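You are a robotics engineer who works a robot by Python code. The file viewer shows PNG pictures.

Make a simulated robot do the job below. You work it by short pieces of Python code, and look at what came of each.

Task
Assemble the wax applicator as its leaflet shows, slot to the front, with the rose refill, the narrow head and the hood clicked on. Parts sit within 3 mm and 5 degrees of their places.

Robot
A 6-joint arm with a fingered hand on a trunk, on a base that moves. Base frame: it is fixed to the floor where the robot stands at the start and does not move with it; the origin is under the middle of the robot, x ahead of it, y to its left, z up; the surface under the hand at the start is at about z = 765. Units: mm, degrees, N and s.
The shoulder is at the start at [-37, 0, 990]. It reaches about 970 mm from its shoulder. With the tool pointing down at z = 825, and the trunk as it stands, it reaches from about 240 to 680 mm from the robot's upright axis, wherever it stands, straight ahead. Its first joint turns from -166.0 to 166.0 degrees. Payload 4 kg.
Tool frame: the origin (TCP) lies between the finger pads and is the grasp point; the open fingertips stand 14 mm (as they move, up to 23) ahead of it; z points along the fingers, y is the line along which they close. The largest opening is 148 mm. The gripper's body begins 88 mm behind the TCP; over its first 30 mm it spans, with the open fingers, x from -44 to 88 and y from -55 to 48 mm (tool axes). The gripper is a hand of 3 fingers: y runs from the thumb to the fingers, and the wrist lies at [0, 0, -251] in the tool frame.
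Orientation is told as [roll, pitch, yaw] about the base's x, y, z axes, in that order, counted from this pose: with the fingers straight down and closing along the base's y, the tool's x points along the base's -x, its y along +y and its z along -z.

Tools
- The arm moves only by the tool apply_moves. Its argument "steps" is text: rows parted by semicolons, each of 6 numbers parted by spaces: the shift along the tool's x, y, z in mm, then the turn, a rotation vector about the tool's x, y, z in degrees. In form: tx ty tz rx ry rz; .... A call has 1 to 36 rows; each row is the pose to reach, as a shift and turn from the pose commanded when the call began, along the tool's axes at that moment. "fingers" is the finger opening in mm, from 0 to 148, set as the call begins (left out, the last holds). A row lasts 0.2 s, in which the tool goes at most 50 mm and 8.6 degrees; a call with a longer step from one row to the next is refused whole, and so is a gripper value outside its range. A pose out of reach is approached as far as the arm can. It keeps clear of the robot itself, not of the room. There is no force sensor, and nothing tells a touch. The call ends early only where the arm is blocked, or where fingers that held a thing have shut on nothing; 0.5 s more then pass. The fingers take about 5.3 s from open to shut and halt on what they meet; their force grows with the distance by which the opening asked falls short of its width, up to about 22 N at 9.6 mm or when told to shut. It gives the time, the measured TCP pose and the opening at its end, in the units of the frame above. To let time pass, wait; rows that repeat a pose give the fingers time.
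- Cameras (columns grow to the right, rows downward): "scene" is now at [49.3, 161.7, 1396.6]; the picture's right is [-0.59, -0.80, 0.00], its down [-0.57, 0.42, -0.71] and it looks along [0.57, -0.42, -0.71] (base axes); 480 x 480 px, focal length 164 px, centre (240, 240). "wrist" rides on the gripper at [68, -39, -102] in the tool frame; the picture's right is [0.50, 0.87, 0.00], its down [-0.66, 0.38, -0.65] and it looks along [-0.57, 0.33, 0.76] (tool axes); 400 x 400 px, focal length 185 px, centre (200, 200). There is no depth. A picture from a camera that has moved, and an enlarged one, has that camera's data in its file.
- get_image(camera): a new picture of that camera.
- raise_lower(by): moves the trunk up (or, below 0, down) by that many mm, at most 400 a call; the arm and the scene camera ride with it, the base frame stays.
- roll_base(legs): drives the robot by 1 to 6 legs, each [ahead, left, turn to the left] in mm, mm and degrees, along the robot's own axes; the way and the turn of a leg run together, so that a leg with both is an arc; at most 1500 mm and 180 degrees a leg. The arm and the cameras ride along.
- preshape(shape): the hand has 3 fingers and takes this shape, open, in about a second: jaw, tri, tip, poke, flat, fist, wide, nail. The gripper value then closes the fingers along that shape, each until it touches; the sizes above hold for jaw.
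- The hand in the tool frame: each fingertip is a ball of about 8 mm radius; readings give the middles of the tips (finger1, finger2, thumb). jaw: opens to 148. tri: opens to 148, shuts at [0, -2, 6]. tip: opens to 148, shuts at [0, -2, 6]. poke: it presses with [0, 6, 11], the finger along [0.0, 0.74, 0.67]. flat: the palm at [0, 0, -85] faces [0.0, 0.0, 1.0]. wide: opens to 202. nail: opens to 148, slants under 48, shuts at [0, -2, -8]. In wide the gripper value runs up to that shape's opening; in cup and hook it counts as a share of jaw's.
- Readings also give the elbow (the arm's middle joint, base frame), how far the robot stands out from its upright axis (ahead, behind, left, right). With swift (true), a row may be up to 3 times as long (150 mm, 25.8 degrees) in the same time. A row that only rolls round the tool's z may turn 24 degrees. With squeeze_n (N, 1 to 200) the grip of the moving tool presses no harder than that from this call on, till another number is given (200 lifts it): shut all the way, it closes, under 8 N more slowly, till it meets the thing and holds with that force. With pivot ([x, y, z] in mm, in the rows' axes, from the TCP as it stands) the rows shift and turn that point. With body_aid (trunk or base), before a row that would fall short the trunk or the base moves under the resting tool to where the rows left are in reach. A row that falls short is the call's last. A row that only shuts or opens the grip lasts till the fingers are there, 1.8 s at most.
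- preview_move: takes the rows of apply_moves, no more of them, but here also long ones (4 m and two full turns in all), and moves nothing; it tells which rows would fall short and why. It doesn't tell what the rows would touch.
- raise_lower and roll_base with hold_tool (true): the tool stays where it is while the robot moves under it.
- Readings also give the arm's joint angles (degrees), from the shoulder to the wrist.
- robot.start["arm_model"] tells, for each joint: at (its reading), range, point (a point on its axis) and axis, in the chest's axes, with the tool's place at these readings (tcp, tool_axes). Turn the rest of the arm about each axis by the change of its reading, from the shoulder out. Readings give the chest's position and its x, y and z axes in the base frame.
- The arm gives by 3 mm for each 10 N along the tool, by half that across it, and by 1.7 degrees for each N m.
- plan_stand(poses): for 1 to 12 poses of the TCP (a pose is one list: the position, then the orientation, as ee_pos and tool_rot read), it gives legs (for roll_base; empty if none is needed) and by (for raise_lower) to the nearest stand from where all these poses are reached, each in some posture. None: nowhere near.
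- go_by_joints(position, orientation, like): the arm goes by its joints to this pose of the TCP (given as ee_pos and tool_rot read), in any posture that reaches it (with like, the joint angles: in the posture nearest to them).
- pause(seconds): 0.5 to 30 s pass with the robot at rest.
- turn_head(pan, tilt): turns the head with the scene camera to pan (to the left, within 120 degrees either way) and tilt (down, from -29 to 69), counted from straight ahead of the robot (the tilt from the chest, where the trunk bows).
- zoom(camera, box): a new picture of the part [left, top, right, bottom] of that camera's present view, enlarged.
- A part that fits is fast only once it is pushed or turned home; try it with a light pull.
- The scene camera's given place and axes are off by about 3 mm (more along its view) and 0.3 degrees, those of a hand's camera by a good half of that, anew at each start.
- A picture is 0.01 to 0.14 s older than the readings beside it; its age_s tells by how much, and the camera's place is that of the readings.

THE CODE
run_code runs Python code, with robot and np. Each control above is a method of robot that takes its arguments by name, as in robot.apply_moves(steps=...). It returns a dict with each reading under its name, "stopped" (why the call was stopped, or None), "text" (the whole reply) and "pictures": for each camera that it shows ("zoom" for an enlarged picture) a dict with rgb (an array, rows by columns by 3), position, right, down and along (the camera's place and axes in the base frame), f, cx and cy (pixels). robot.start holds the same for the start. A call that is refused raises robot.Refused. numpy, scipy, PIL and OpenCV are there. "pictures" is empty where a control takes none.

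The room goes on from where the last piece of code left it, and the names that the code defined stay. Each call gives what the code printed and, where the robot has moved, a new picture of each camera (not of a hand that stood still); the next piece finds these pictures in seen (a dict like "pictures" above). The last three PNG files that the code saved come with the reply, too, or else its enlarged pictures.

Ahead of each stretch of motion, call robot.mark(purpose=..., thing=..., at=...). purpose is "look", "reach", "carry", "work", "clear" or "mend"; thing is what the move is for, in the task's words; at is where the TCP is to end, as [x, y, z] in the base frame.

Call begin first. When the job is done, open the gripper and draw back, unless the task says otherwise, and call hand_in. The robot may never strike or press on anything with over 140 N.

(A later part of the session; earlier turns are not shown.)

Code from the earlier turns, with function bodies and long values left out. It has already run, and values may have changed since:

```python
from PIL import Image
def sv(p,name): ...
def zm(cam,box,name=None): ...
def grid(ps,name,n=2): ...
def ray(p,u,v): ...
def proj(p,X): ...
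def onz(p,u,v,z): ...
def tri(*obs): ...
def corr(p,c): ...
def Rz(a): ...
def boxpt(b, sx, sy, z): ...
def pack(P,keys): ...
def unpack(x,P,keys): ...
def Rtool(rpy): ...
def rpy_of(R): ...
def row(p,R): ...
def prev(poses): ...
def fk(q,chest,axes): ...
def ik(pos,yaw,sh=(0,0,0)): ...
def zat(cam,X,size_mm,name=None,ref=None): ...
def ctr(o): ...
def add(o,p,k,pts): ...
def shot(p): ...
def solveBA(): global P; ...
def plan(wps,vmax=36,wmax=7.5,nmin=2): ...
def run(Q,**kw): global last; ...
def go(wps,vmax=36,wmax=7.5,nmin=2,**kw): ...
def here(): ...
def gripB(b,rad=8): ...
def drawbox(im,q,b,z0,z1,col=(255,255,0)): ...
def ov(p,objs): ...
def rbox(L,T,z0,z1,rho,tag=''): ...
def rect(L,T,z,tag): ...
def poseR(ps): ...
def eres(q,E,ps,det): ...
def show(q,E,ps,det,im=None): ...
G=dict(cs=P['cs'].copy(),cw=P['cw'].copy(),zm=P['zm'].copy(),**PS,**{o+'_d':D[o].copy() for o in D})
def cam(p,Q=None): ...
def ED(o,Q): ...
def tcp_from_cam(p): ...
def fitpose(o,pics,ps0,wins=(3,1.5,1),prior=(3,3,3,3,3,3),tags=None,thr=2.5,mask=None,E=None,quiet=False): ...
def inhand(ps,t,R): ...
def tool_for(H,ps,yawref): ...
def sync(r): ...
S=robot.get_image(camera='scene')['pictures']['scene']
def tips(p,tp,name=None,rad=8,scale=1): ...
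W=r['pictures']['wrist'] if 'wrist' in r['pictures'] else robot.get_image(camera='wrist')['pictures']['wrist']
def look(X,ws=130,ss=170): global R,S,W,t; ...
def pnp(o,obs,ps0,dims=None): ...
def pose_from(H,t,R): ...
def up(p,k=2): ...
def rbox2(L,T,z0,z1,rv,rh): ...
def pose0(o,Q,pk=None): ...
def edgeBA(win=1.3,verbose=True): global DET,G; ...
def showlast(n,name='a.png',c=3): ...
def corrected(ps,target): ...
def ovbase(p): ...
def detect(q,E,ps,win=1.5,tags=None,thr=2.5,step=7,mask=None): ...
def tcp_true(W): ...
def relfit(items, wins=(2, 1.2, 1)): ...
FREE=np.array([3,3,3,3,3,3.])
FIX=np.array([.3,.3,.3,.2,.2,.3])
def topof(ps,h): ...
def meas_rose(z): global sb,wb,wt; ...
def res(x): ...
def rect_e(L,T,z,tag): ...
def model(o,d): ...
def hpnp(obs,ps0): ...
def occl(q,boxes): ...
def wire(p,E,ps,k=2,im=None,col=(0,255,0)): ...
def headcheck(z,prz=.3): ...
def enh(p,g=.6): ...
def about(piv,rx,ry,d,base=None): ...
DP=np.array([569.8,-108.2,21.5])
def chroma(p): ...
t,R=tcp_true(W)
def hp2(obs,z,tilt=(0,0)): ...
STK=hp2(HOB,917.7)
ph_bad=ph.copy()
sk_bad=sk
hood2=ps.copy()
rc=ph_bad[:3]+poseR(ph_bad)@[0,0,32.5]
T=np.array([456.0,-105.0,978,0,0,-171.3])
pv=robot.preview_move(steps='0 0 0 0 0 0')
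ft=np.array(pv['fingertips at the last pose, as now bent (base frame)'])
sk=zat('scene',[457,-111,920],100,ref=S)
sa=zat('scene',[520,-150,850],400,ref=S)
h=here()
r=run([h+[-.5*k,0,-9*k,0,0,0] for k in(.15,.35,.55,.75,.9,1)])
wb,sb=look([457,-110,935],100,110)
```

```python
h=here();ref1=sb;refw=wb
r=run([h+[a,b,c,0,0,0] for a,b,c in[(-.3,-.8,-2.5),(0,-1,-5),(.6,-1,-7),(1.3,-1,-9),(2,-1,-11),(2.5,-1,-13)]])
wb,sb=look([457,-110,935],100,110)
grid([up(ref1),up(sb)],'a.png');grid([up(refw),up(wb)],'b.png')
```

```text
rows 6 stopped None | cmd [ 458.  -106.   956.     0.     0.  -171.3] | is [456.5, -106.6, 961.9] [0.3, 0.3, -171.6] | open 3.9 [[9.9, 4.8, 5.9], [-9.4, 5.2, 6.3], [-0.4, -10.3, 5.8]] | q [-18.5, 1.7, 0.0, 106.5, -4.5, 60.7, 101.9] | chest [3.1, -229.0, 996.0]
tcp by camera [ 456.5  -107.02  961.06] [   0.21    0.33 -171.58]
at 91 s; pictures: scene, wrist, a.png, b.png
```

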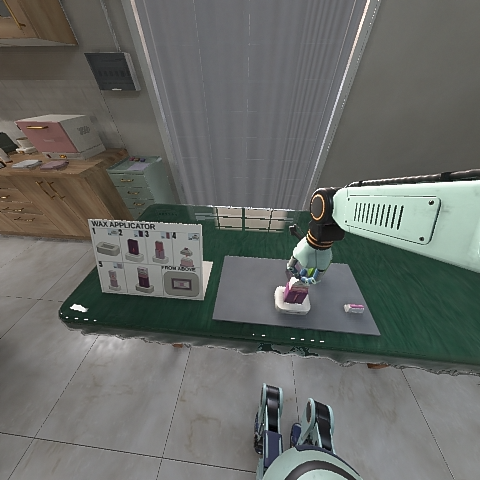

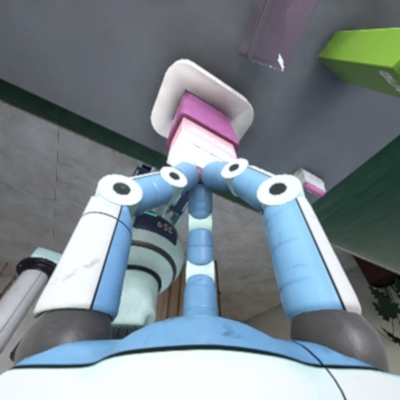

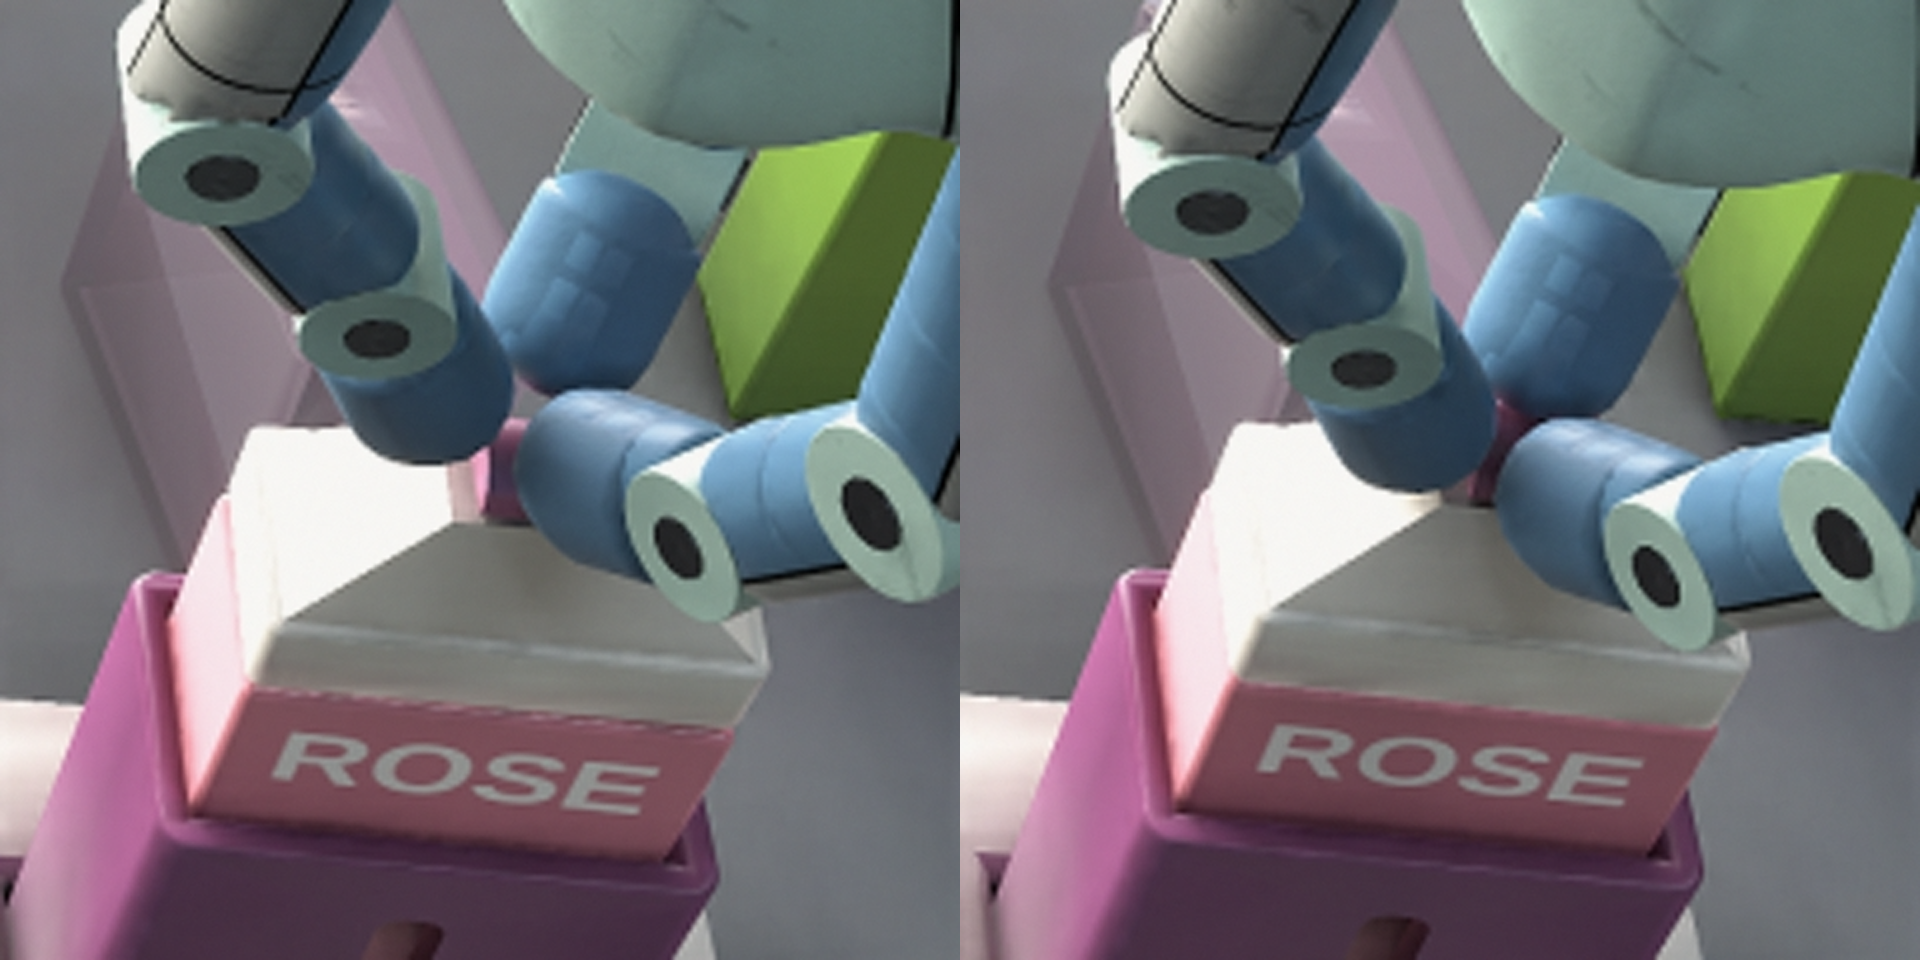

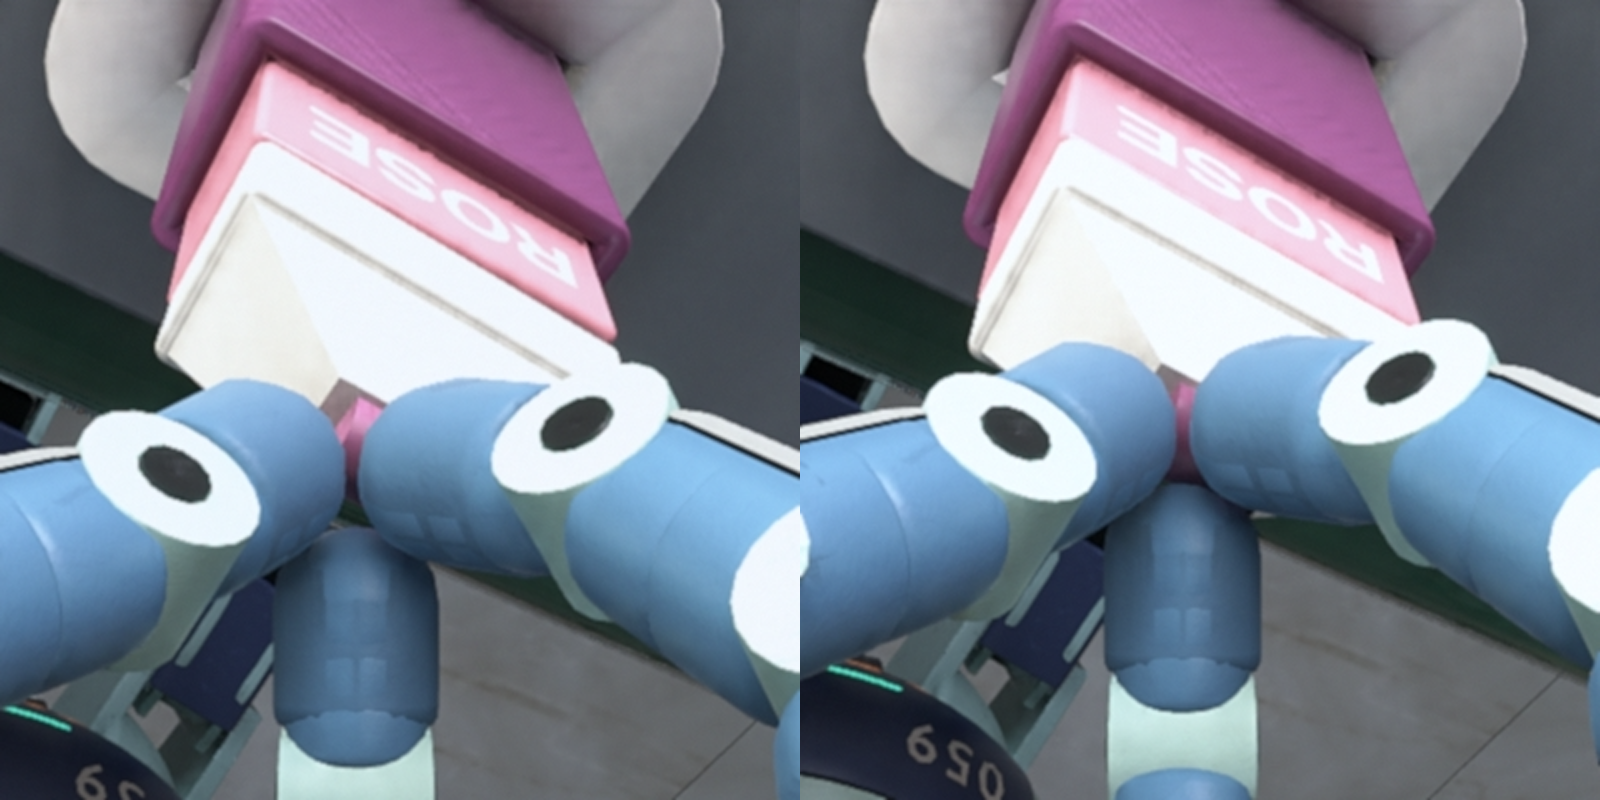

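```python
h=here()
r=run([h+[0,0,c,0,0,0] for c in(-1.5,-3,0,8,18)])
robot.mark(purpose='reach',thing='hood',at=[575,-117,842])
yw=22.9-180;g=np.r_[571.4,-107.8,0]+Rz(yw)@[0,9.7,0]
r=go([[505,-110,990,0,0,-166],[g[0]-10,g[1]+1,978,0,0,yw-1],[g[0]+.6,g[1]+.6,942,0,0,yw]],vmax=24,nmin=11,fingers=74)
wk,sk=look([462,-118,925],90,100);sk=zat('scene',[457,-111,920],100,ref=S)
Image.fromarray(up(wk)).save('b.png');Image.fromarray(up(sk)).save('c.png')
```

```text
rows 5 stopped None | cmd [ 458.  -106.   974.     0.     0.  -171.3] | is [457.5, -106.0, 974.2] [0.2, 0.2, -171.5] | open 2.7 [[7.5, 6.2, 6.6], [-8.4, 4.6, 5.9], [-0.4, -10.3, 5.8]] | q [-18.5, 1.0, 0.0, 105.1, -4.3, 62.8, 101.7] | chest [5.5, -229.2, 996.2]
rows 11 stopped None | cmd [ 575.77 -116.14  942.      0.      0.   -157.1 ] | is [576.7, -117.2, 941.0] [0.0, 0.2, -157.6] | open 73.3 [[38.7, 22.2, 5.9], [-39.2, 23.7, 7.0], [0.0, -45.1, 6.6]] | q [-12.8, 18.8, 0.0, 83.4, -2.6, 66.3, 81.0] | chest [5.6, -229.3, 996.2]
tcp by camera [ 575.67 -116.69  941.29] [  -0.18    0.24 -157.48]
at 95 s; pictures: scene, wrist, b.png, c.png
```

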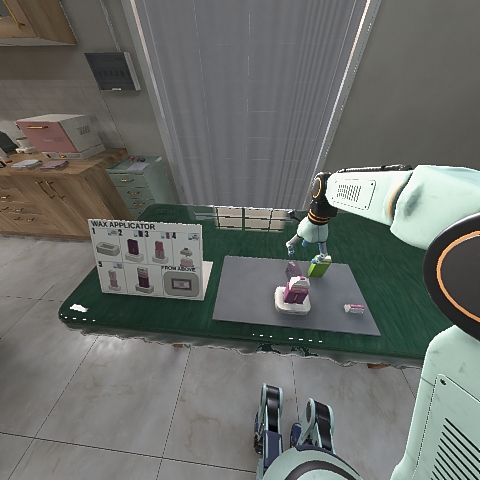

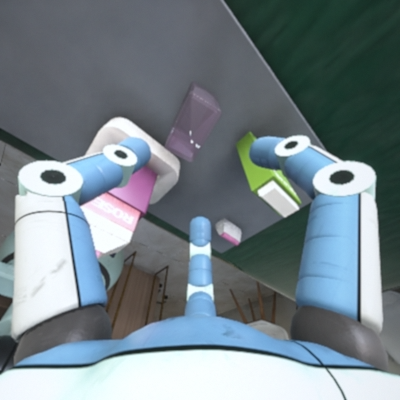

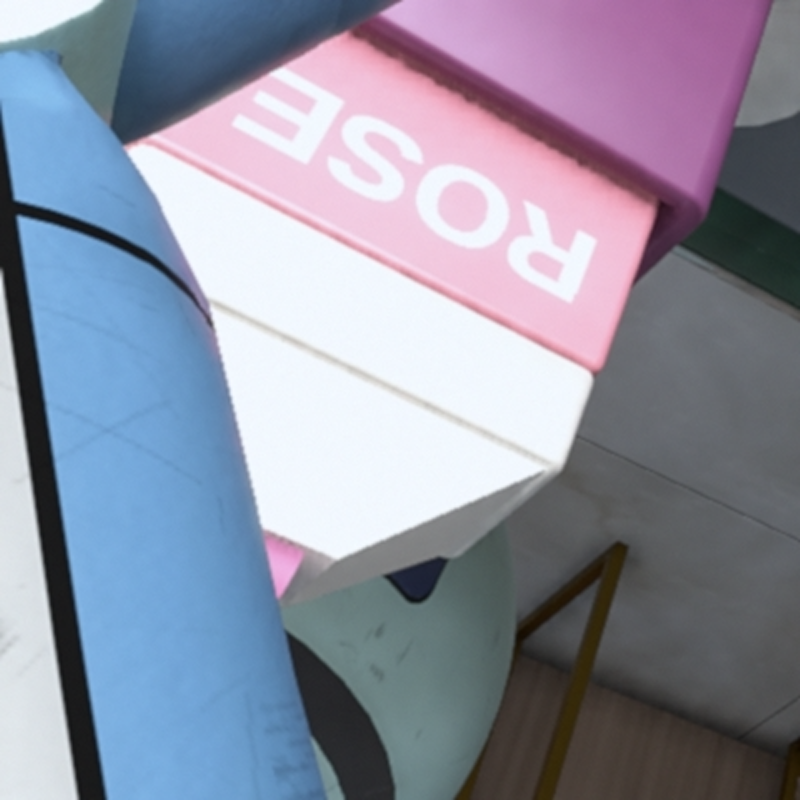

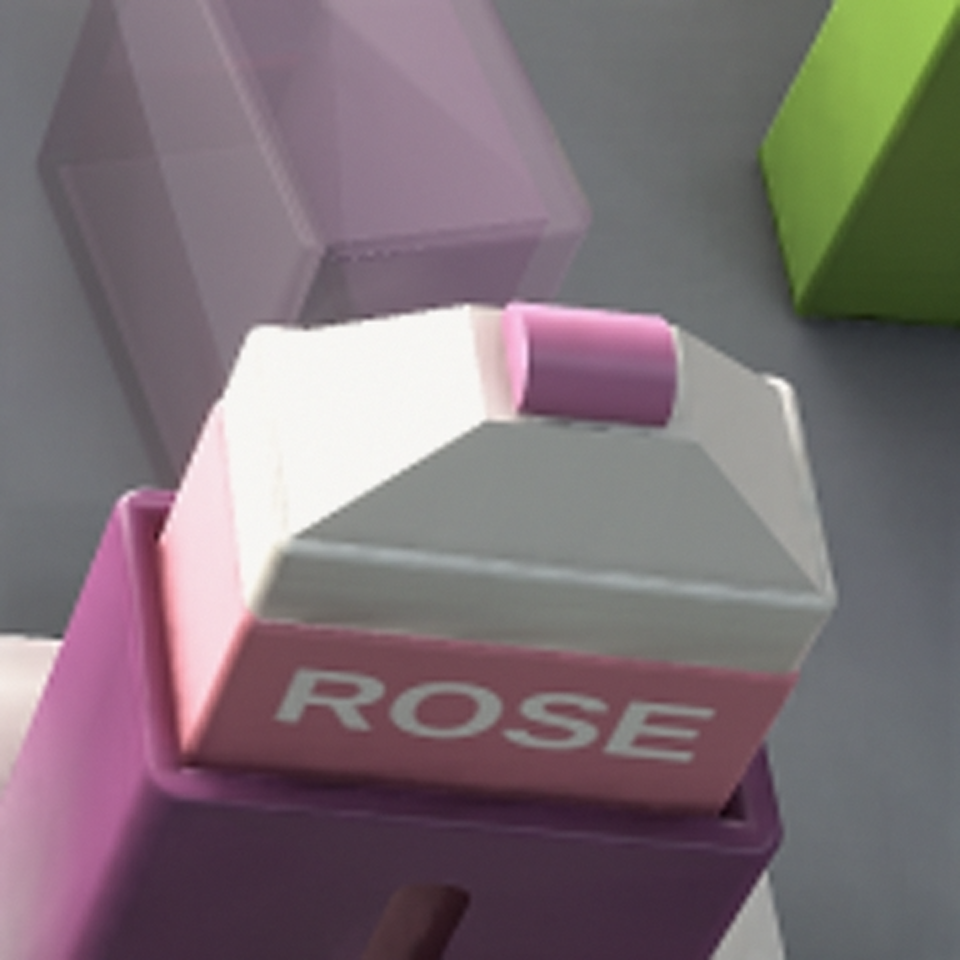

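```python
wo=zat('wrist',ctr('ol'),150,ref=W);sc=zat('scene',[457,-111,870],160,ref=S);so=zat('scene',ctr('ol'),160,ref=S);wh=chroma(zat('wrist',hood2[:3]+[0,0,35],130,ref=W));sh_=chroma(zat('scene',hood2[:3]+[0,0,35],140,ref=S))
(p2,po,hood3),ims=relfit([('sl',[sc,sk,wk],G['s2'],FIX*[1,1,1,2,2,2],815,2.5),('ol',[wo,so],pose0('ol',G),FIX*.5,0,2.5),('hood',[wh,sh_],np.r_[hood2[:2],778.2,0,0,22.8],np.array([3,3,.2,.1,.1,3]),0,1.5)],wins=(2,1.2,1));print(G[shot(W)],G[shot(S)],topof(p2,102))
OB=[(wk,-1,-1,0,596,374),(wk,-1,-1,1,564,473),(wk,-1,-1,3,546,469),(wk,-1,-1,2,334,558),(wk,-1,1,1,452,560),
(sk,1,1,2,487,420),(sk,1,-1,2,470,304),(sk,-1,1,2,695,439),(sk,-1,-1,2,678,325),(sk,1,1,3,293,538),(sk,-1,1,3,820,591),(sk,1,1,0,248,617),(sk,-1,1,0,796,673),(sk,-1,1,1,837,601),(sk,1,-1,1,252,323),(sk,-1,-1,1,790,377)]
ph=hpnp([(p,a,b,c,u/2,v/2) for p,a,b,c,u,v in OB],np.r_[STK[:2],918,0,0,99]);HEAD=ph.copy();SL=p2.copy();sk_ok=sk;sc_ok=sc
t,R=tcp_true(W);ih=inhand(hood3,t,R)[0];print(t,ih)
g=np.r_[hood3[:2],0]+Rz(hood3[5]-180)@[0,9.7,0];print(g)
```

```text
sl [ 456.87 -109.78  789.04    0.47    0.25  -80.81] sd [0.26 0.21 0.19 0.13 0.16 0.29]
ol [ 610.9  -205.95  778.28   -0.     -0.02   99.66] sd [0.14 0.14 0.13 0.08 0.07 0.13]
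hood [ 570.88 -107.97  778.05    0.06    0.01   22.62] sd [0.22 0.2  0.16 0.08 0.1  0.25]
[ 0.39  0.08 -0.08 -0.    0.03 -0.03] [-0.17  0.01  0.15  0.01  0.    0.01] [ 457.32 -110.61  891.04]
pnp [ 457.34 -109.96  916.89   -0.15   -0.69   98.23] [ 0.3 -0.1 -0.  -0.3  0.4  0.1 -0.   0.8  0.   0.2 -0.1 -0.2 -0.1 -0.1  0.2 -0.  -0.2 -0.2 -0.4  0.2  0.1  0.2 -0.   0.1 -0.2  0.1 -0.1  0.3 -0.
  0.1  0.  -0.1]
[ 576.03 -116.97  941.41] [ -1.99  -9.79 163.38]
[ 574.61 -116.93    0.  ]
at 95 s; pictures: 341_zoom.png, 342_zoom.png, 343_zoom.png
```

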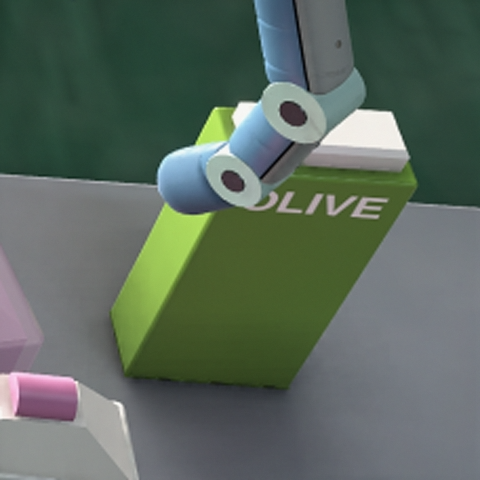

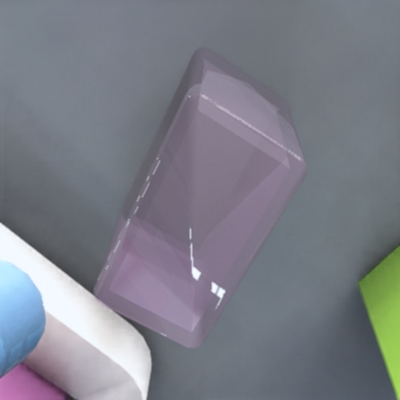

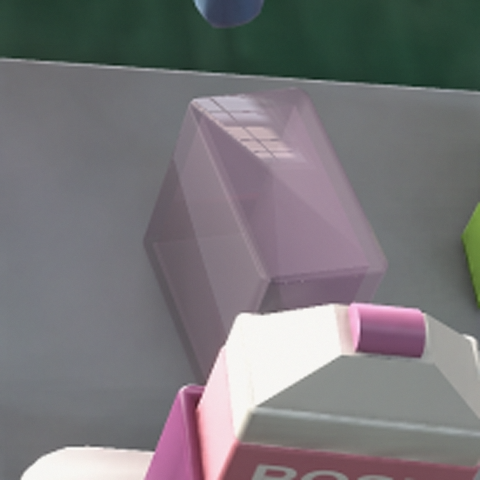

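```python
r=go([[574.9,-116.4,885,0,0,-157],[574.9,-116.4,842,0,0,-157]],vmax=26)
r=run([here()]*3,fingers=0,squeeze_n=13)
w,s_=look([DP[0],DP[1],825],120,140)
ps,ims=fitpose('hood',[chroma(w),chroma(s_)],hood3+[1,-2,1,-2,-.5,0],wins=(5,3,1.5,1),thr=1.5);H=inhand(ps,t,R);print(H[0]);grid(ims,'a.png')
```

```text
rows 6 stopped None | cmd [ 574.9 -116.4  842.     0.     0.  -157. ] | is [573.8, -117.1, 843.0] [-0.2, 0.1, -157.0] | open 73.5 [[38.7, 22.2, 5.9], [-39.2, 23.7, 7.0], [0.0, -45.1, 6.6]] | q [-12.4, 24.8, 0.0, 90.6, -2.9, 53.2, 80.9] | chest [5.4, -229.2, 996.2]
rows 3 stopped None | cmd [ 574.9 -116.4  842.     0.     0.  -157. ] | is [573.9, -117.3, 842.8] [-0.1, 0.2, -157.0] | open 44.6 [[19.7, 14.6, 4.3], [-19.2, 15.6, 5.0], [-0.1, -33.3, 6.6]] | q [-12.4, 24.8, 0.0, 90.7, -2.9, 53.1, 80.9] | chest [5.4, -229.2, 996.2]
tcp by camera [ 573.65 -116.8   841.49] [  -0.1     0.12 -156.99]
hood pose [ 571.32 -110.49  778.06   -2.67   -0.73   22.64] sd [0.15 0.11 0.15 0.16 0.26 0.22]
[ 0.19 -6.61 63.44]
at 99 s; pictures: scene, wrist, a.png
```

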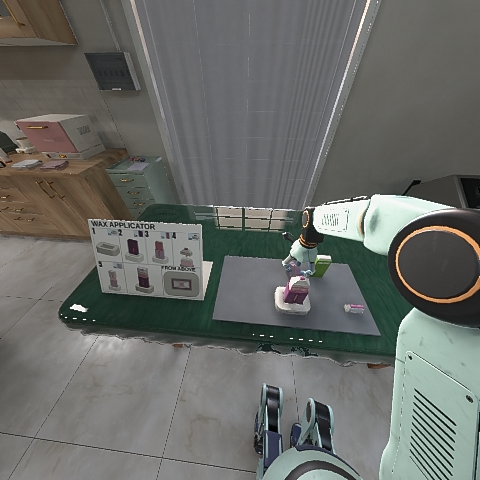

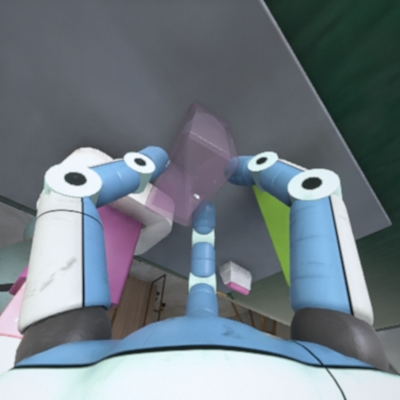

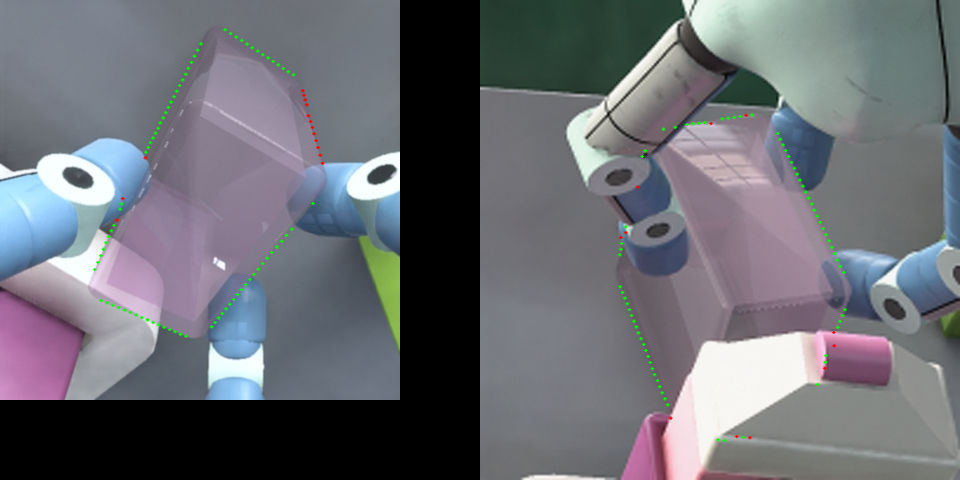

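```python
robot.mark(purpose='carry',thing='hood',at=[467,-108,953])
H=(H[0]+[0,-1.2,-.5],H[1])
T=tool_for(H,np.array([457.2,-110,962,0,0,98.4]),-80);T[:2]+=[.5,.8];print(T)
h=here();de=T[3:]-h[3:]
r=go([h+[0,0,60,0,0,0],np.r_[h[:2]*.93+T[:2]*.07,1005,h[3:]+.35*de],np.r_[(h[:2]*.5+T[:2]*.5),1040,h[3:]+.7*de],np.r_[(h[:2]*.04+T[:2]*.96),1035,h[3:]+.98*de],T],vmax=28)
wb,sb=look([457,-105,985],130,150);sb=zat('scene',[457,-110,975],170,ref=S)
ps,ims=fitpose('hood',[chroma(wb),chroma(sb)],pose_from(H,t,R),wins=(4,2,1.2,1),thr=1.5);print(inhand(ps,t,R)[0])
Image.fromarray(up(ims[0])).save('a.png');Image.fromarray(up(ims[1])).save('b.png')
```

```text
[ 468.61 -108.25 1024.47   -2.85    0.49  -81.23]
rows 16 stopped None | cmd [ 468.61 -108.25 1024.47   -2.85    0.49  -81.23] | is [466.8, -109.1, 1024.4] [-2.8, 0.2, -81.1] | open 43.1 [[18.0, 14.2, 3.8], [-18.2, 14.7, 2.8], [0.0, -33.0, 7.1]] | q [-17.7, 1.9, 0.0, 95.2, -2.9, 74.7, 9.5] | chest [5.4, -229.2, 996.2]
tcp by camera [ 466.36 -108.8  1023.99] [ -2.86   0.33 -81.2 ]
hood pose [ 457.07 -108.82  961.89   -0.08   -1.14  100.51] sd [0.11 0.13 0.22 0.23 0.16 0.22]
[ 1.05 -6.07 62.48]
at 102 s; pictures: scene, wrist, a.png, b.png
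```

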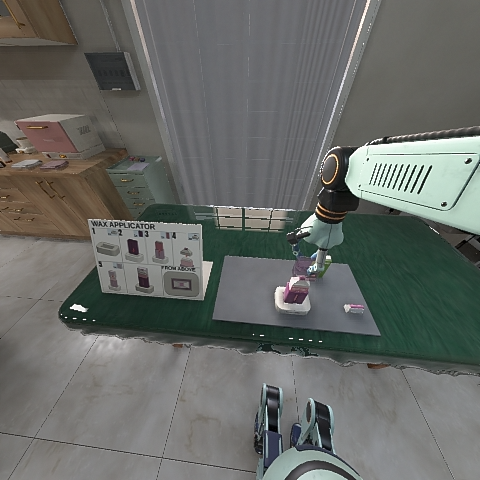

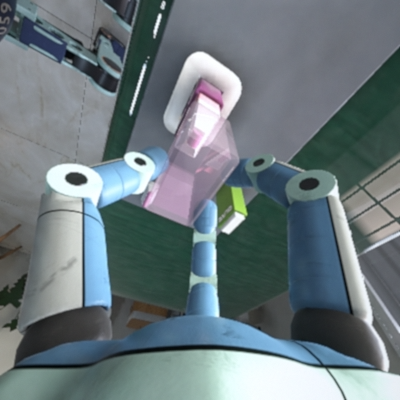

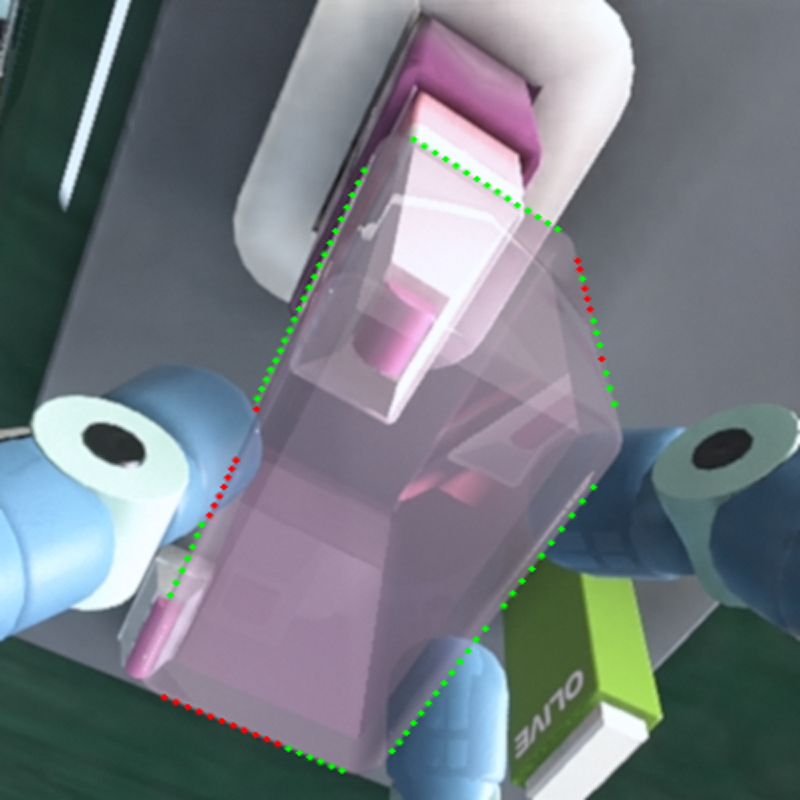

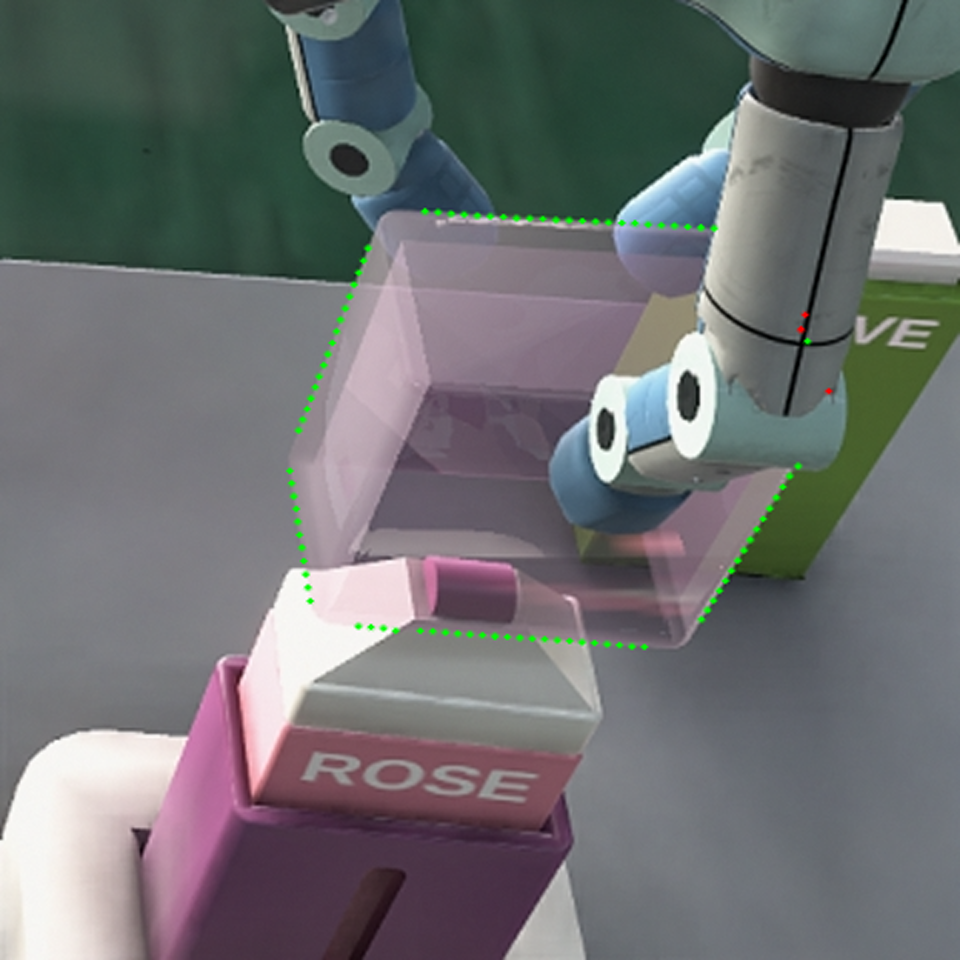

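```python
def meas_hood(ps0,prior=FREE):
    global wb,sb,sc
    z=ps0[2]
    wb,sb=look([457,-105,z+22],130,150);sb=zat('scene',[457,-110,z+25],130,ref=S);sc=zat('scene',[457,-111,870],160,ref=S)
    wo=zat('wrist',ctr('ol'),150,ref=W)
    (ps,p2,po),ims=relfit([('hood',[chroma(wb),chroma(sb)],ps0,prior,0,1.5),('sl',[sc],SL,FIX*[1,1,1,3,3,2],815,2.5),('ol',[wo],pose0('ol',G),FIX*.5,0,2.5)],wins=(2.5,1.5,1));print('sleeve top',topof(p2,102),'in hand',inhand(ps,t,R)[0])
    grid([up(ims[0]),up(ims[1])],'a.png');return ps,p2
tg=np.array([457.2,-110,940,0.1,0,98.5]);T=corrected(ps,tg);print(T)
r=go([T,T+[0,0,-17,0,0,0]],vmax=8)
ps,p2=meas_hood(tg+[0,0,-17,0,0,0])
```

```text
[ 469.99 -110.07 1002.33   -3.95    0.84  -83.25]
rows 7 stopped None | cmd [ 469.99 -110.07  985.33   -3.95    0.84  -83.25] | is [468.6, -111.3, 988.3] [-3.7, 1.2, -83.5] | open 45.4 [[18.2, 13.3, 3.4], [-19.2, 13.4, 3.7], [-0.2, -34.9, 5.8]] | q [-16.3, 4.0, 0.0, 98.4, -1.5, 70.0, 10.0] | chest [5.1, -229.5, 996.2]
tcp by camera [ 468.04 -111.63  987.27] [ -3.82   1.24 -83.49]
hood [ 457.01 -107.96  924.24    4.59    0.79   96.23] sd [0.33 0.36 0.45 0.41 0.24 0.3 ]
sl [ 456.98 -109.74  789.12    0.21    0.56  -80.23] sd [0.28 0.27 0.29 0.26 0.25 0.47]
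ol [ 610.85 -205.94  778.2     0.02   -0.08   99.68] sd [0.14 0.14 0.15 0.09 0.08 0.14]
sleeve top [ 457.99 -110.12  891.11] in hand [ 3.54 -6.31 63.69]
at 104 s; pictures: scene, wrist, a.png
```

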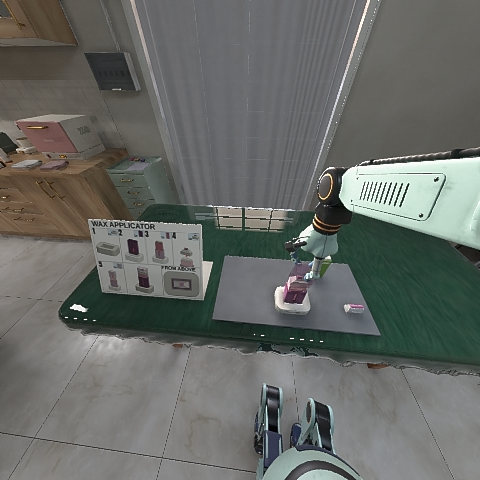

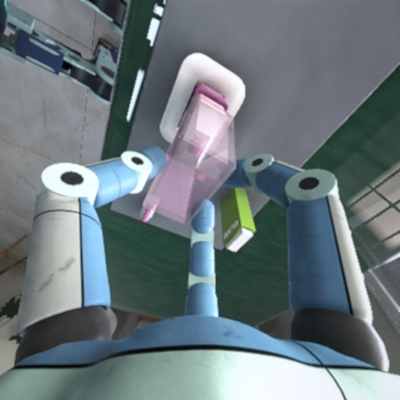

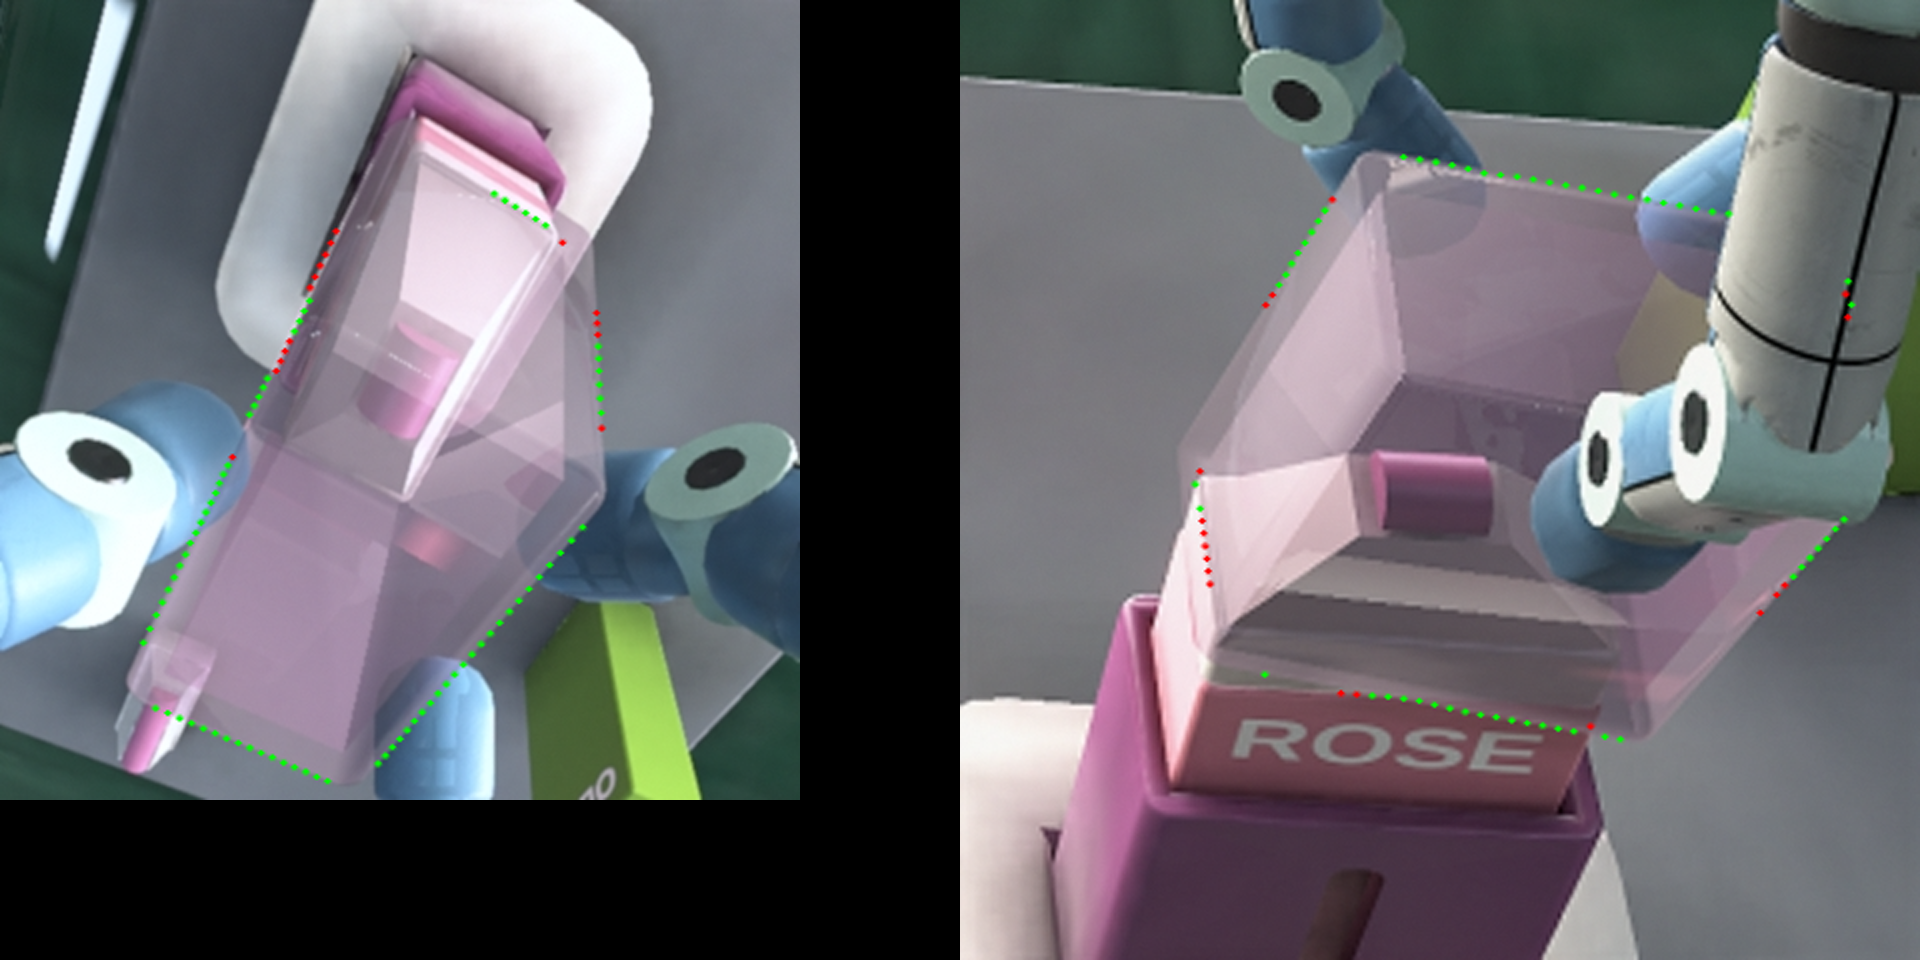

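```python
ps=pnp('hood',[(p,a,b,c,u/2,v/2) for p,a,b,c,u,v in[(sb,1,-1,1,402,150),(sb,1,-1,0,216,447),(sb,1,1,0,240,668),(sb,-1,1,0,682,742),(wb,1,1,0,397,130),(wb,1,-1,0,592,232),(wb,1,-1,1,609,503),(wb,-1,-1,1,355,793),(wb,-1,1,1,121,693)]],ps)
ps,ims=fitpose('hood',[chroma(wb),chroma(sb)],ps,wins=(1.5,1,1),thr=1.5);print(inhand(ps,t,R)[0])
for sx in(1,-1): print(poseR(HEAD).T@(ps[:3]+poseR(ps)@[sx*28,0,0]-HEAD[:3]))
out=[]
for p,i in zip((wb,sb),ims):
    out.append(wire(p,rect(53.6,25.7,0,'')+rect(53.6,25.7,13.9,'')+rect(19.9,13,31,''),HEAD,im=up(i),col=(0,255,255)))
grid(out,'a.png')
```

```text
pnp [ 456.91 -105.67  924.03    7.88    0.64   98.3 ] [ 0.3 -0.  -0.2 -0.9 -0.2  0.1  1.4  0.9 -0.3 -2.6  0.7  1.1 -0.5 -0.8  0.1 -0.1  0.6  0.5]
hood pose [ 456.06 -105.25  925.31    7.47    1.33   97.52] sd [0.12 0.18 0.19 0.27 0.16 0.21]
[ 6.36 -7.02 62.71]
[32.55  0.06 12.26]
[-22.93   0.94   4.65]
at 104 s; pictures: a.png
```

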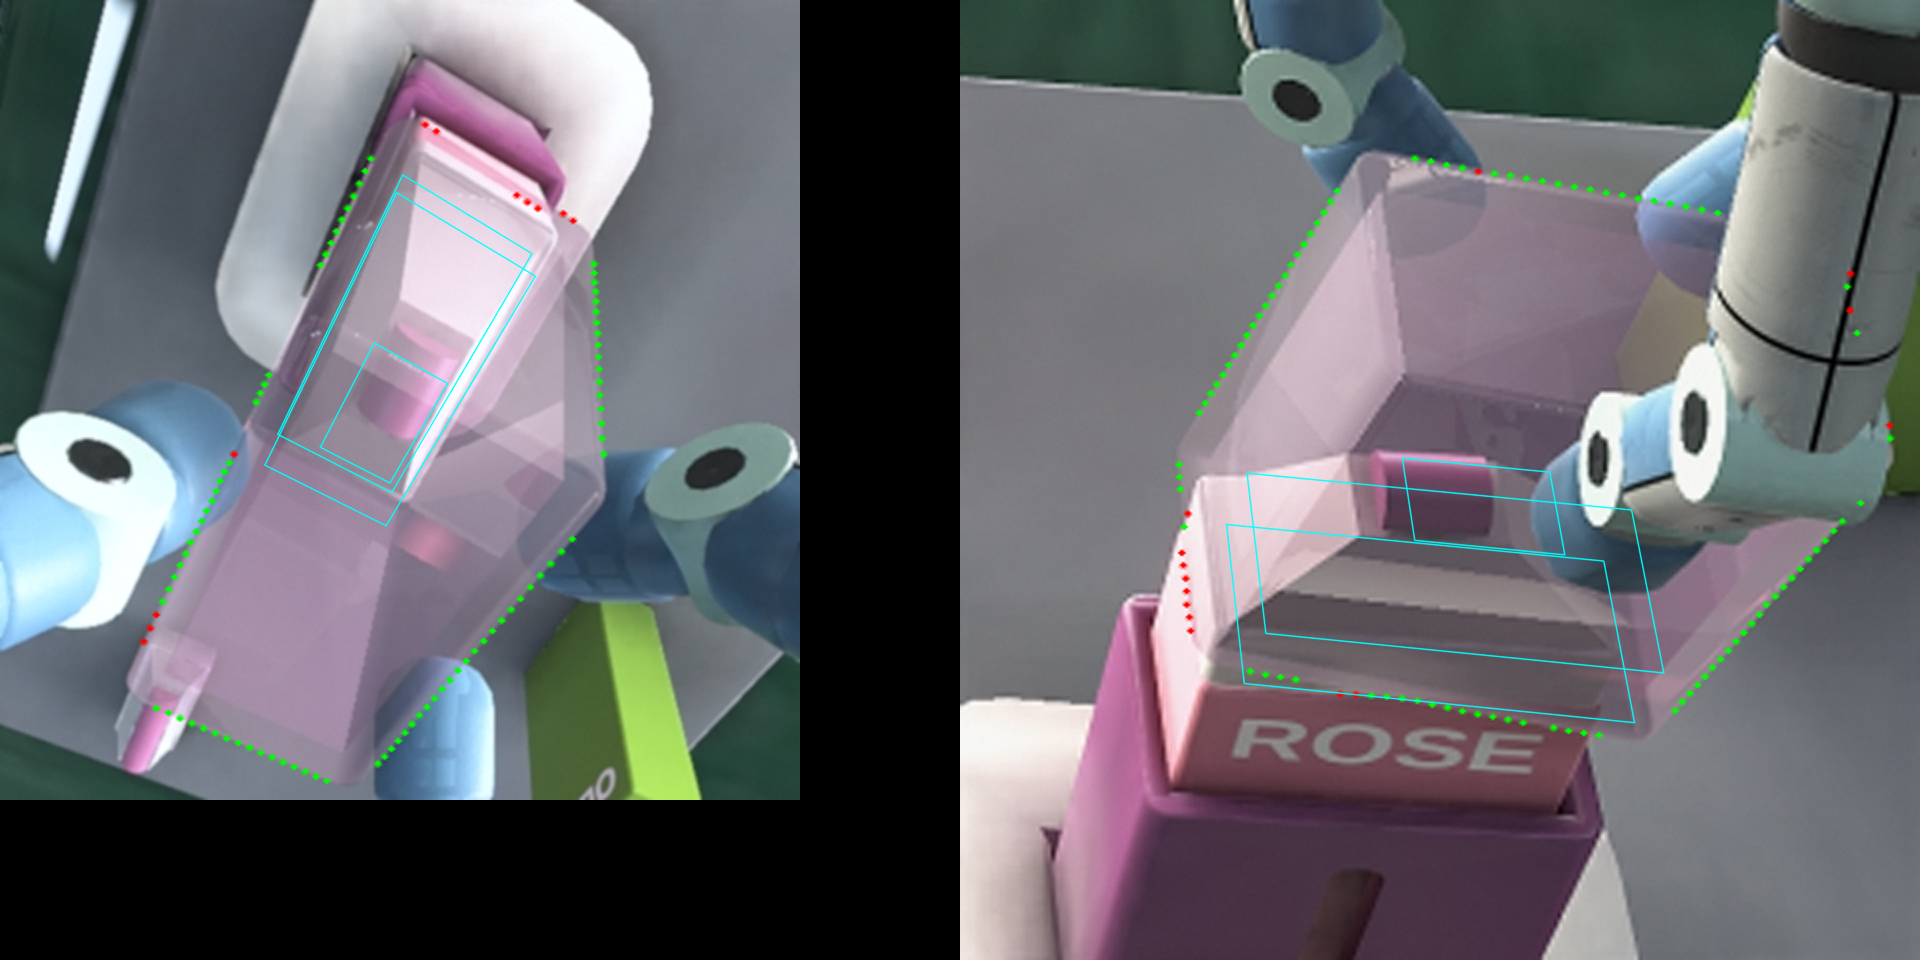

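```python
robot.mark(purpose='mend',thing='hood',at=[469,-113,1000])
H=inhand(ps,t,R);h=here()
r=run([h+[0,a,c,0,0,0] for a,c in[(0,2),(-.5,5),(-1.5,9),(-2.5,13),(-3,16)]])
wb,sb=look([457,-105,960],130,150);sb=zat('scene',[457,-110,950],150,ref=S)
ps,ims=fitpose('hood',[chroma(wb),chroma(sb)],pose_from(H,t,R),wins=(5,3,1.5,1),thr=1.5,prior=(5,5,5,5,5,5));print(inhand(ps,t,R)[0])
out=[]
for p,i in zip((wb,sb),ims):
    im=wire(p,rect(53.6,25.7,0,'')+rect(53.6,25.7,13.9,'')+rect(19.9,13,31,''),HEAD,im=up(i),col=(0,255,255))
    im=wire(p,ED('base',G),pose0('base',G),im=im,col=(255,255,0));im=wire(p,rect(64.3,36.3,102,''),SL,im=im,col=(255,255,0));out.append(im)
grid(out,'a.png')
```

```text
rows 5 stopped None | cmd [ 469.99 -113.07 1001.33   -3.95    0.84  -83.25] | is [469.0, -114.5, 1001.8] [-3.9, 0.8, -83.4] | open 45.0 [[18.0, 12.5, 3.5], [-19.1, 12.8, 2.5], [-0.2, -34.9, 5.8]] | q [-16.2, 3.4, 0.0, 96.9, -1.8, 72.3, 10.1] | chest [5.4, -229.2, 996.2]
tcp by camera [ 469.58 -113.88 1002.37] [ -3.64   0.81 -83.47]
hood pose [ 457.51 -111.53  939.99    2.22    0.34   97.58] sd [0.12 0.16 0.17 0.26 0.14 0.21]
[ 2.84 -7.74 63.05]
at 106 s; pictures: scene, wrist, a.png
```

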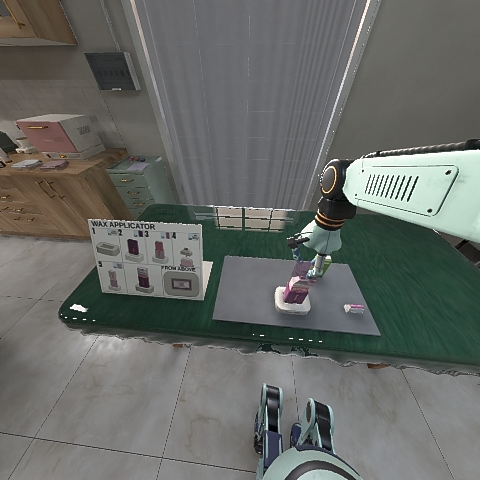

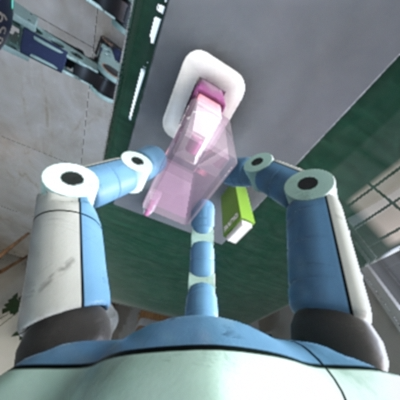

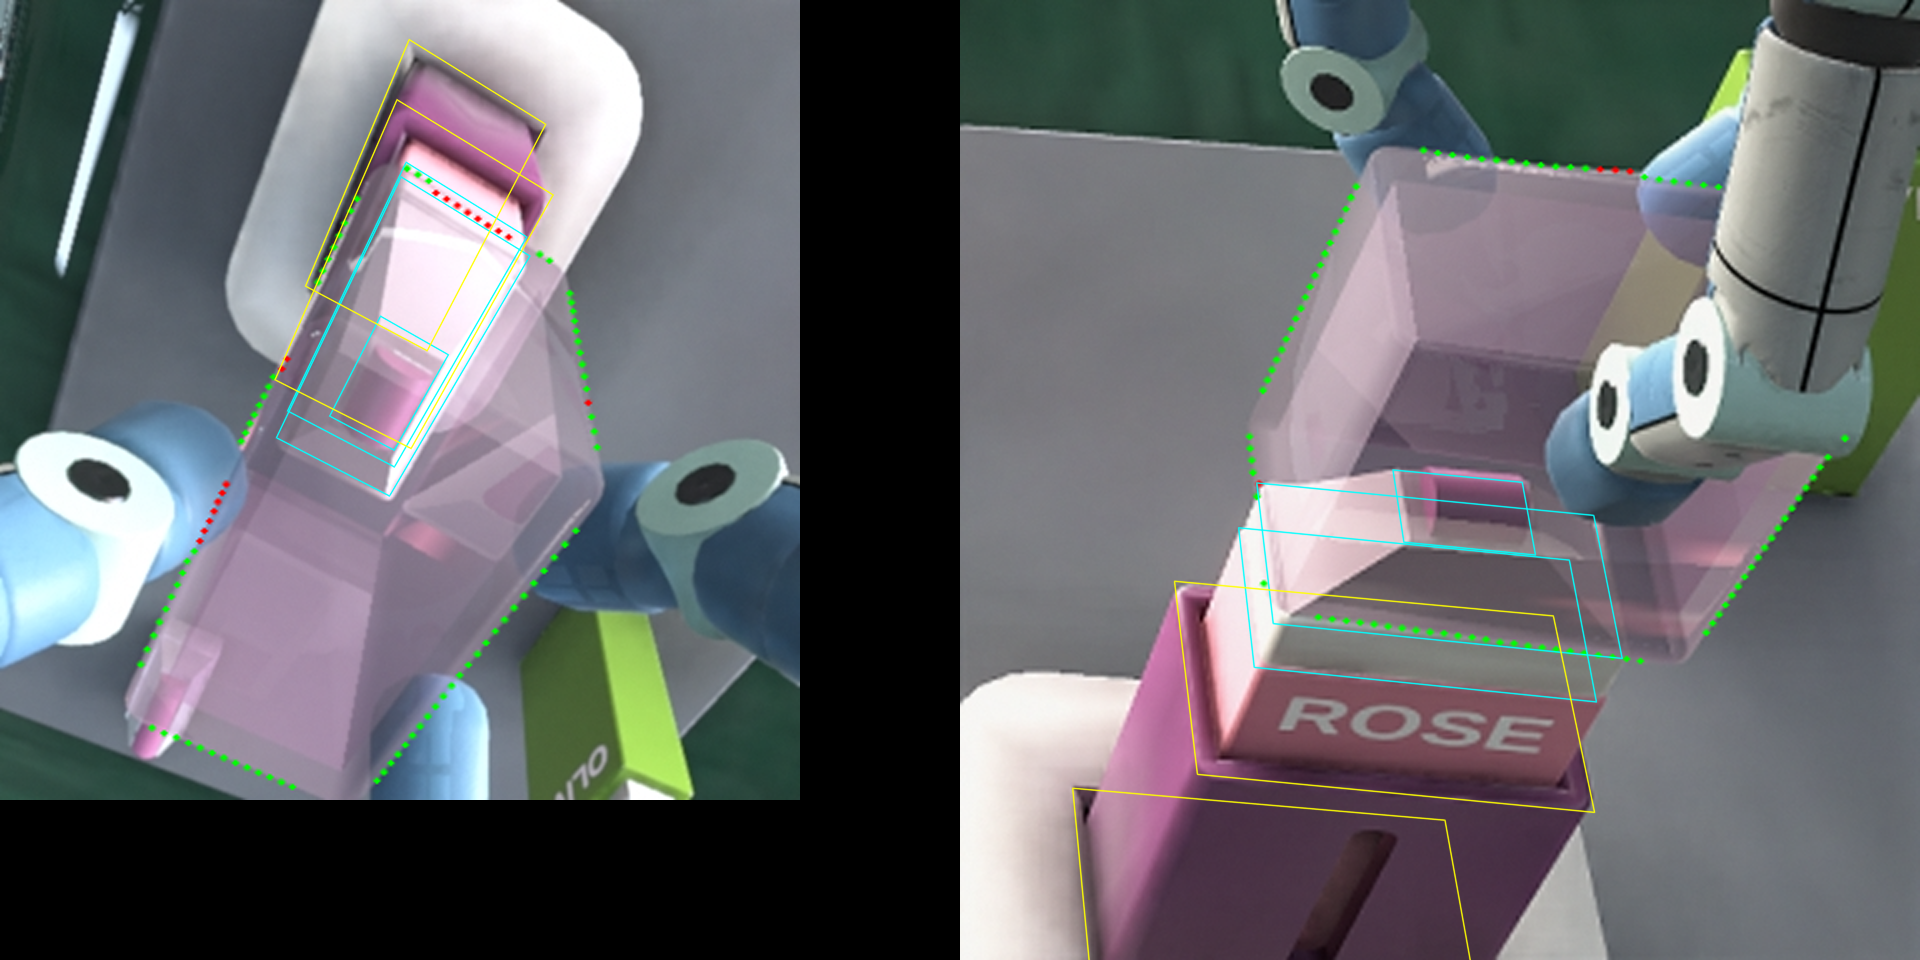

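```python
wz=zat('wrist',[457,-97,930],80,ref=W);sz=zat('scene',[457,-111,920],100,ref=S)
Image.fromarray(up(wz)).save('a.png');grid([up(sk_ok),up(sz)],'b.png');print(sk_ok['cx'],sz['cx'],sk_ok['cy'],sz['cy'])
```

```text
-704.0 -704.0 -432.0 -432.0
at 106 s; pictures: a.png, b.png
```

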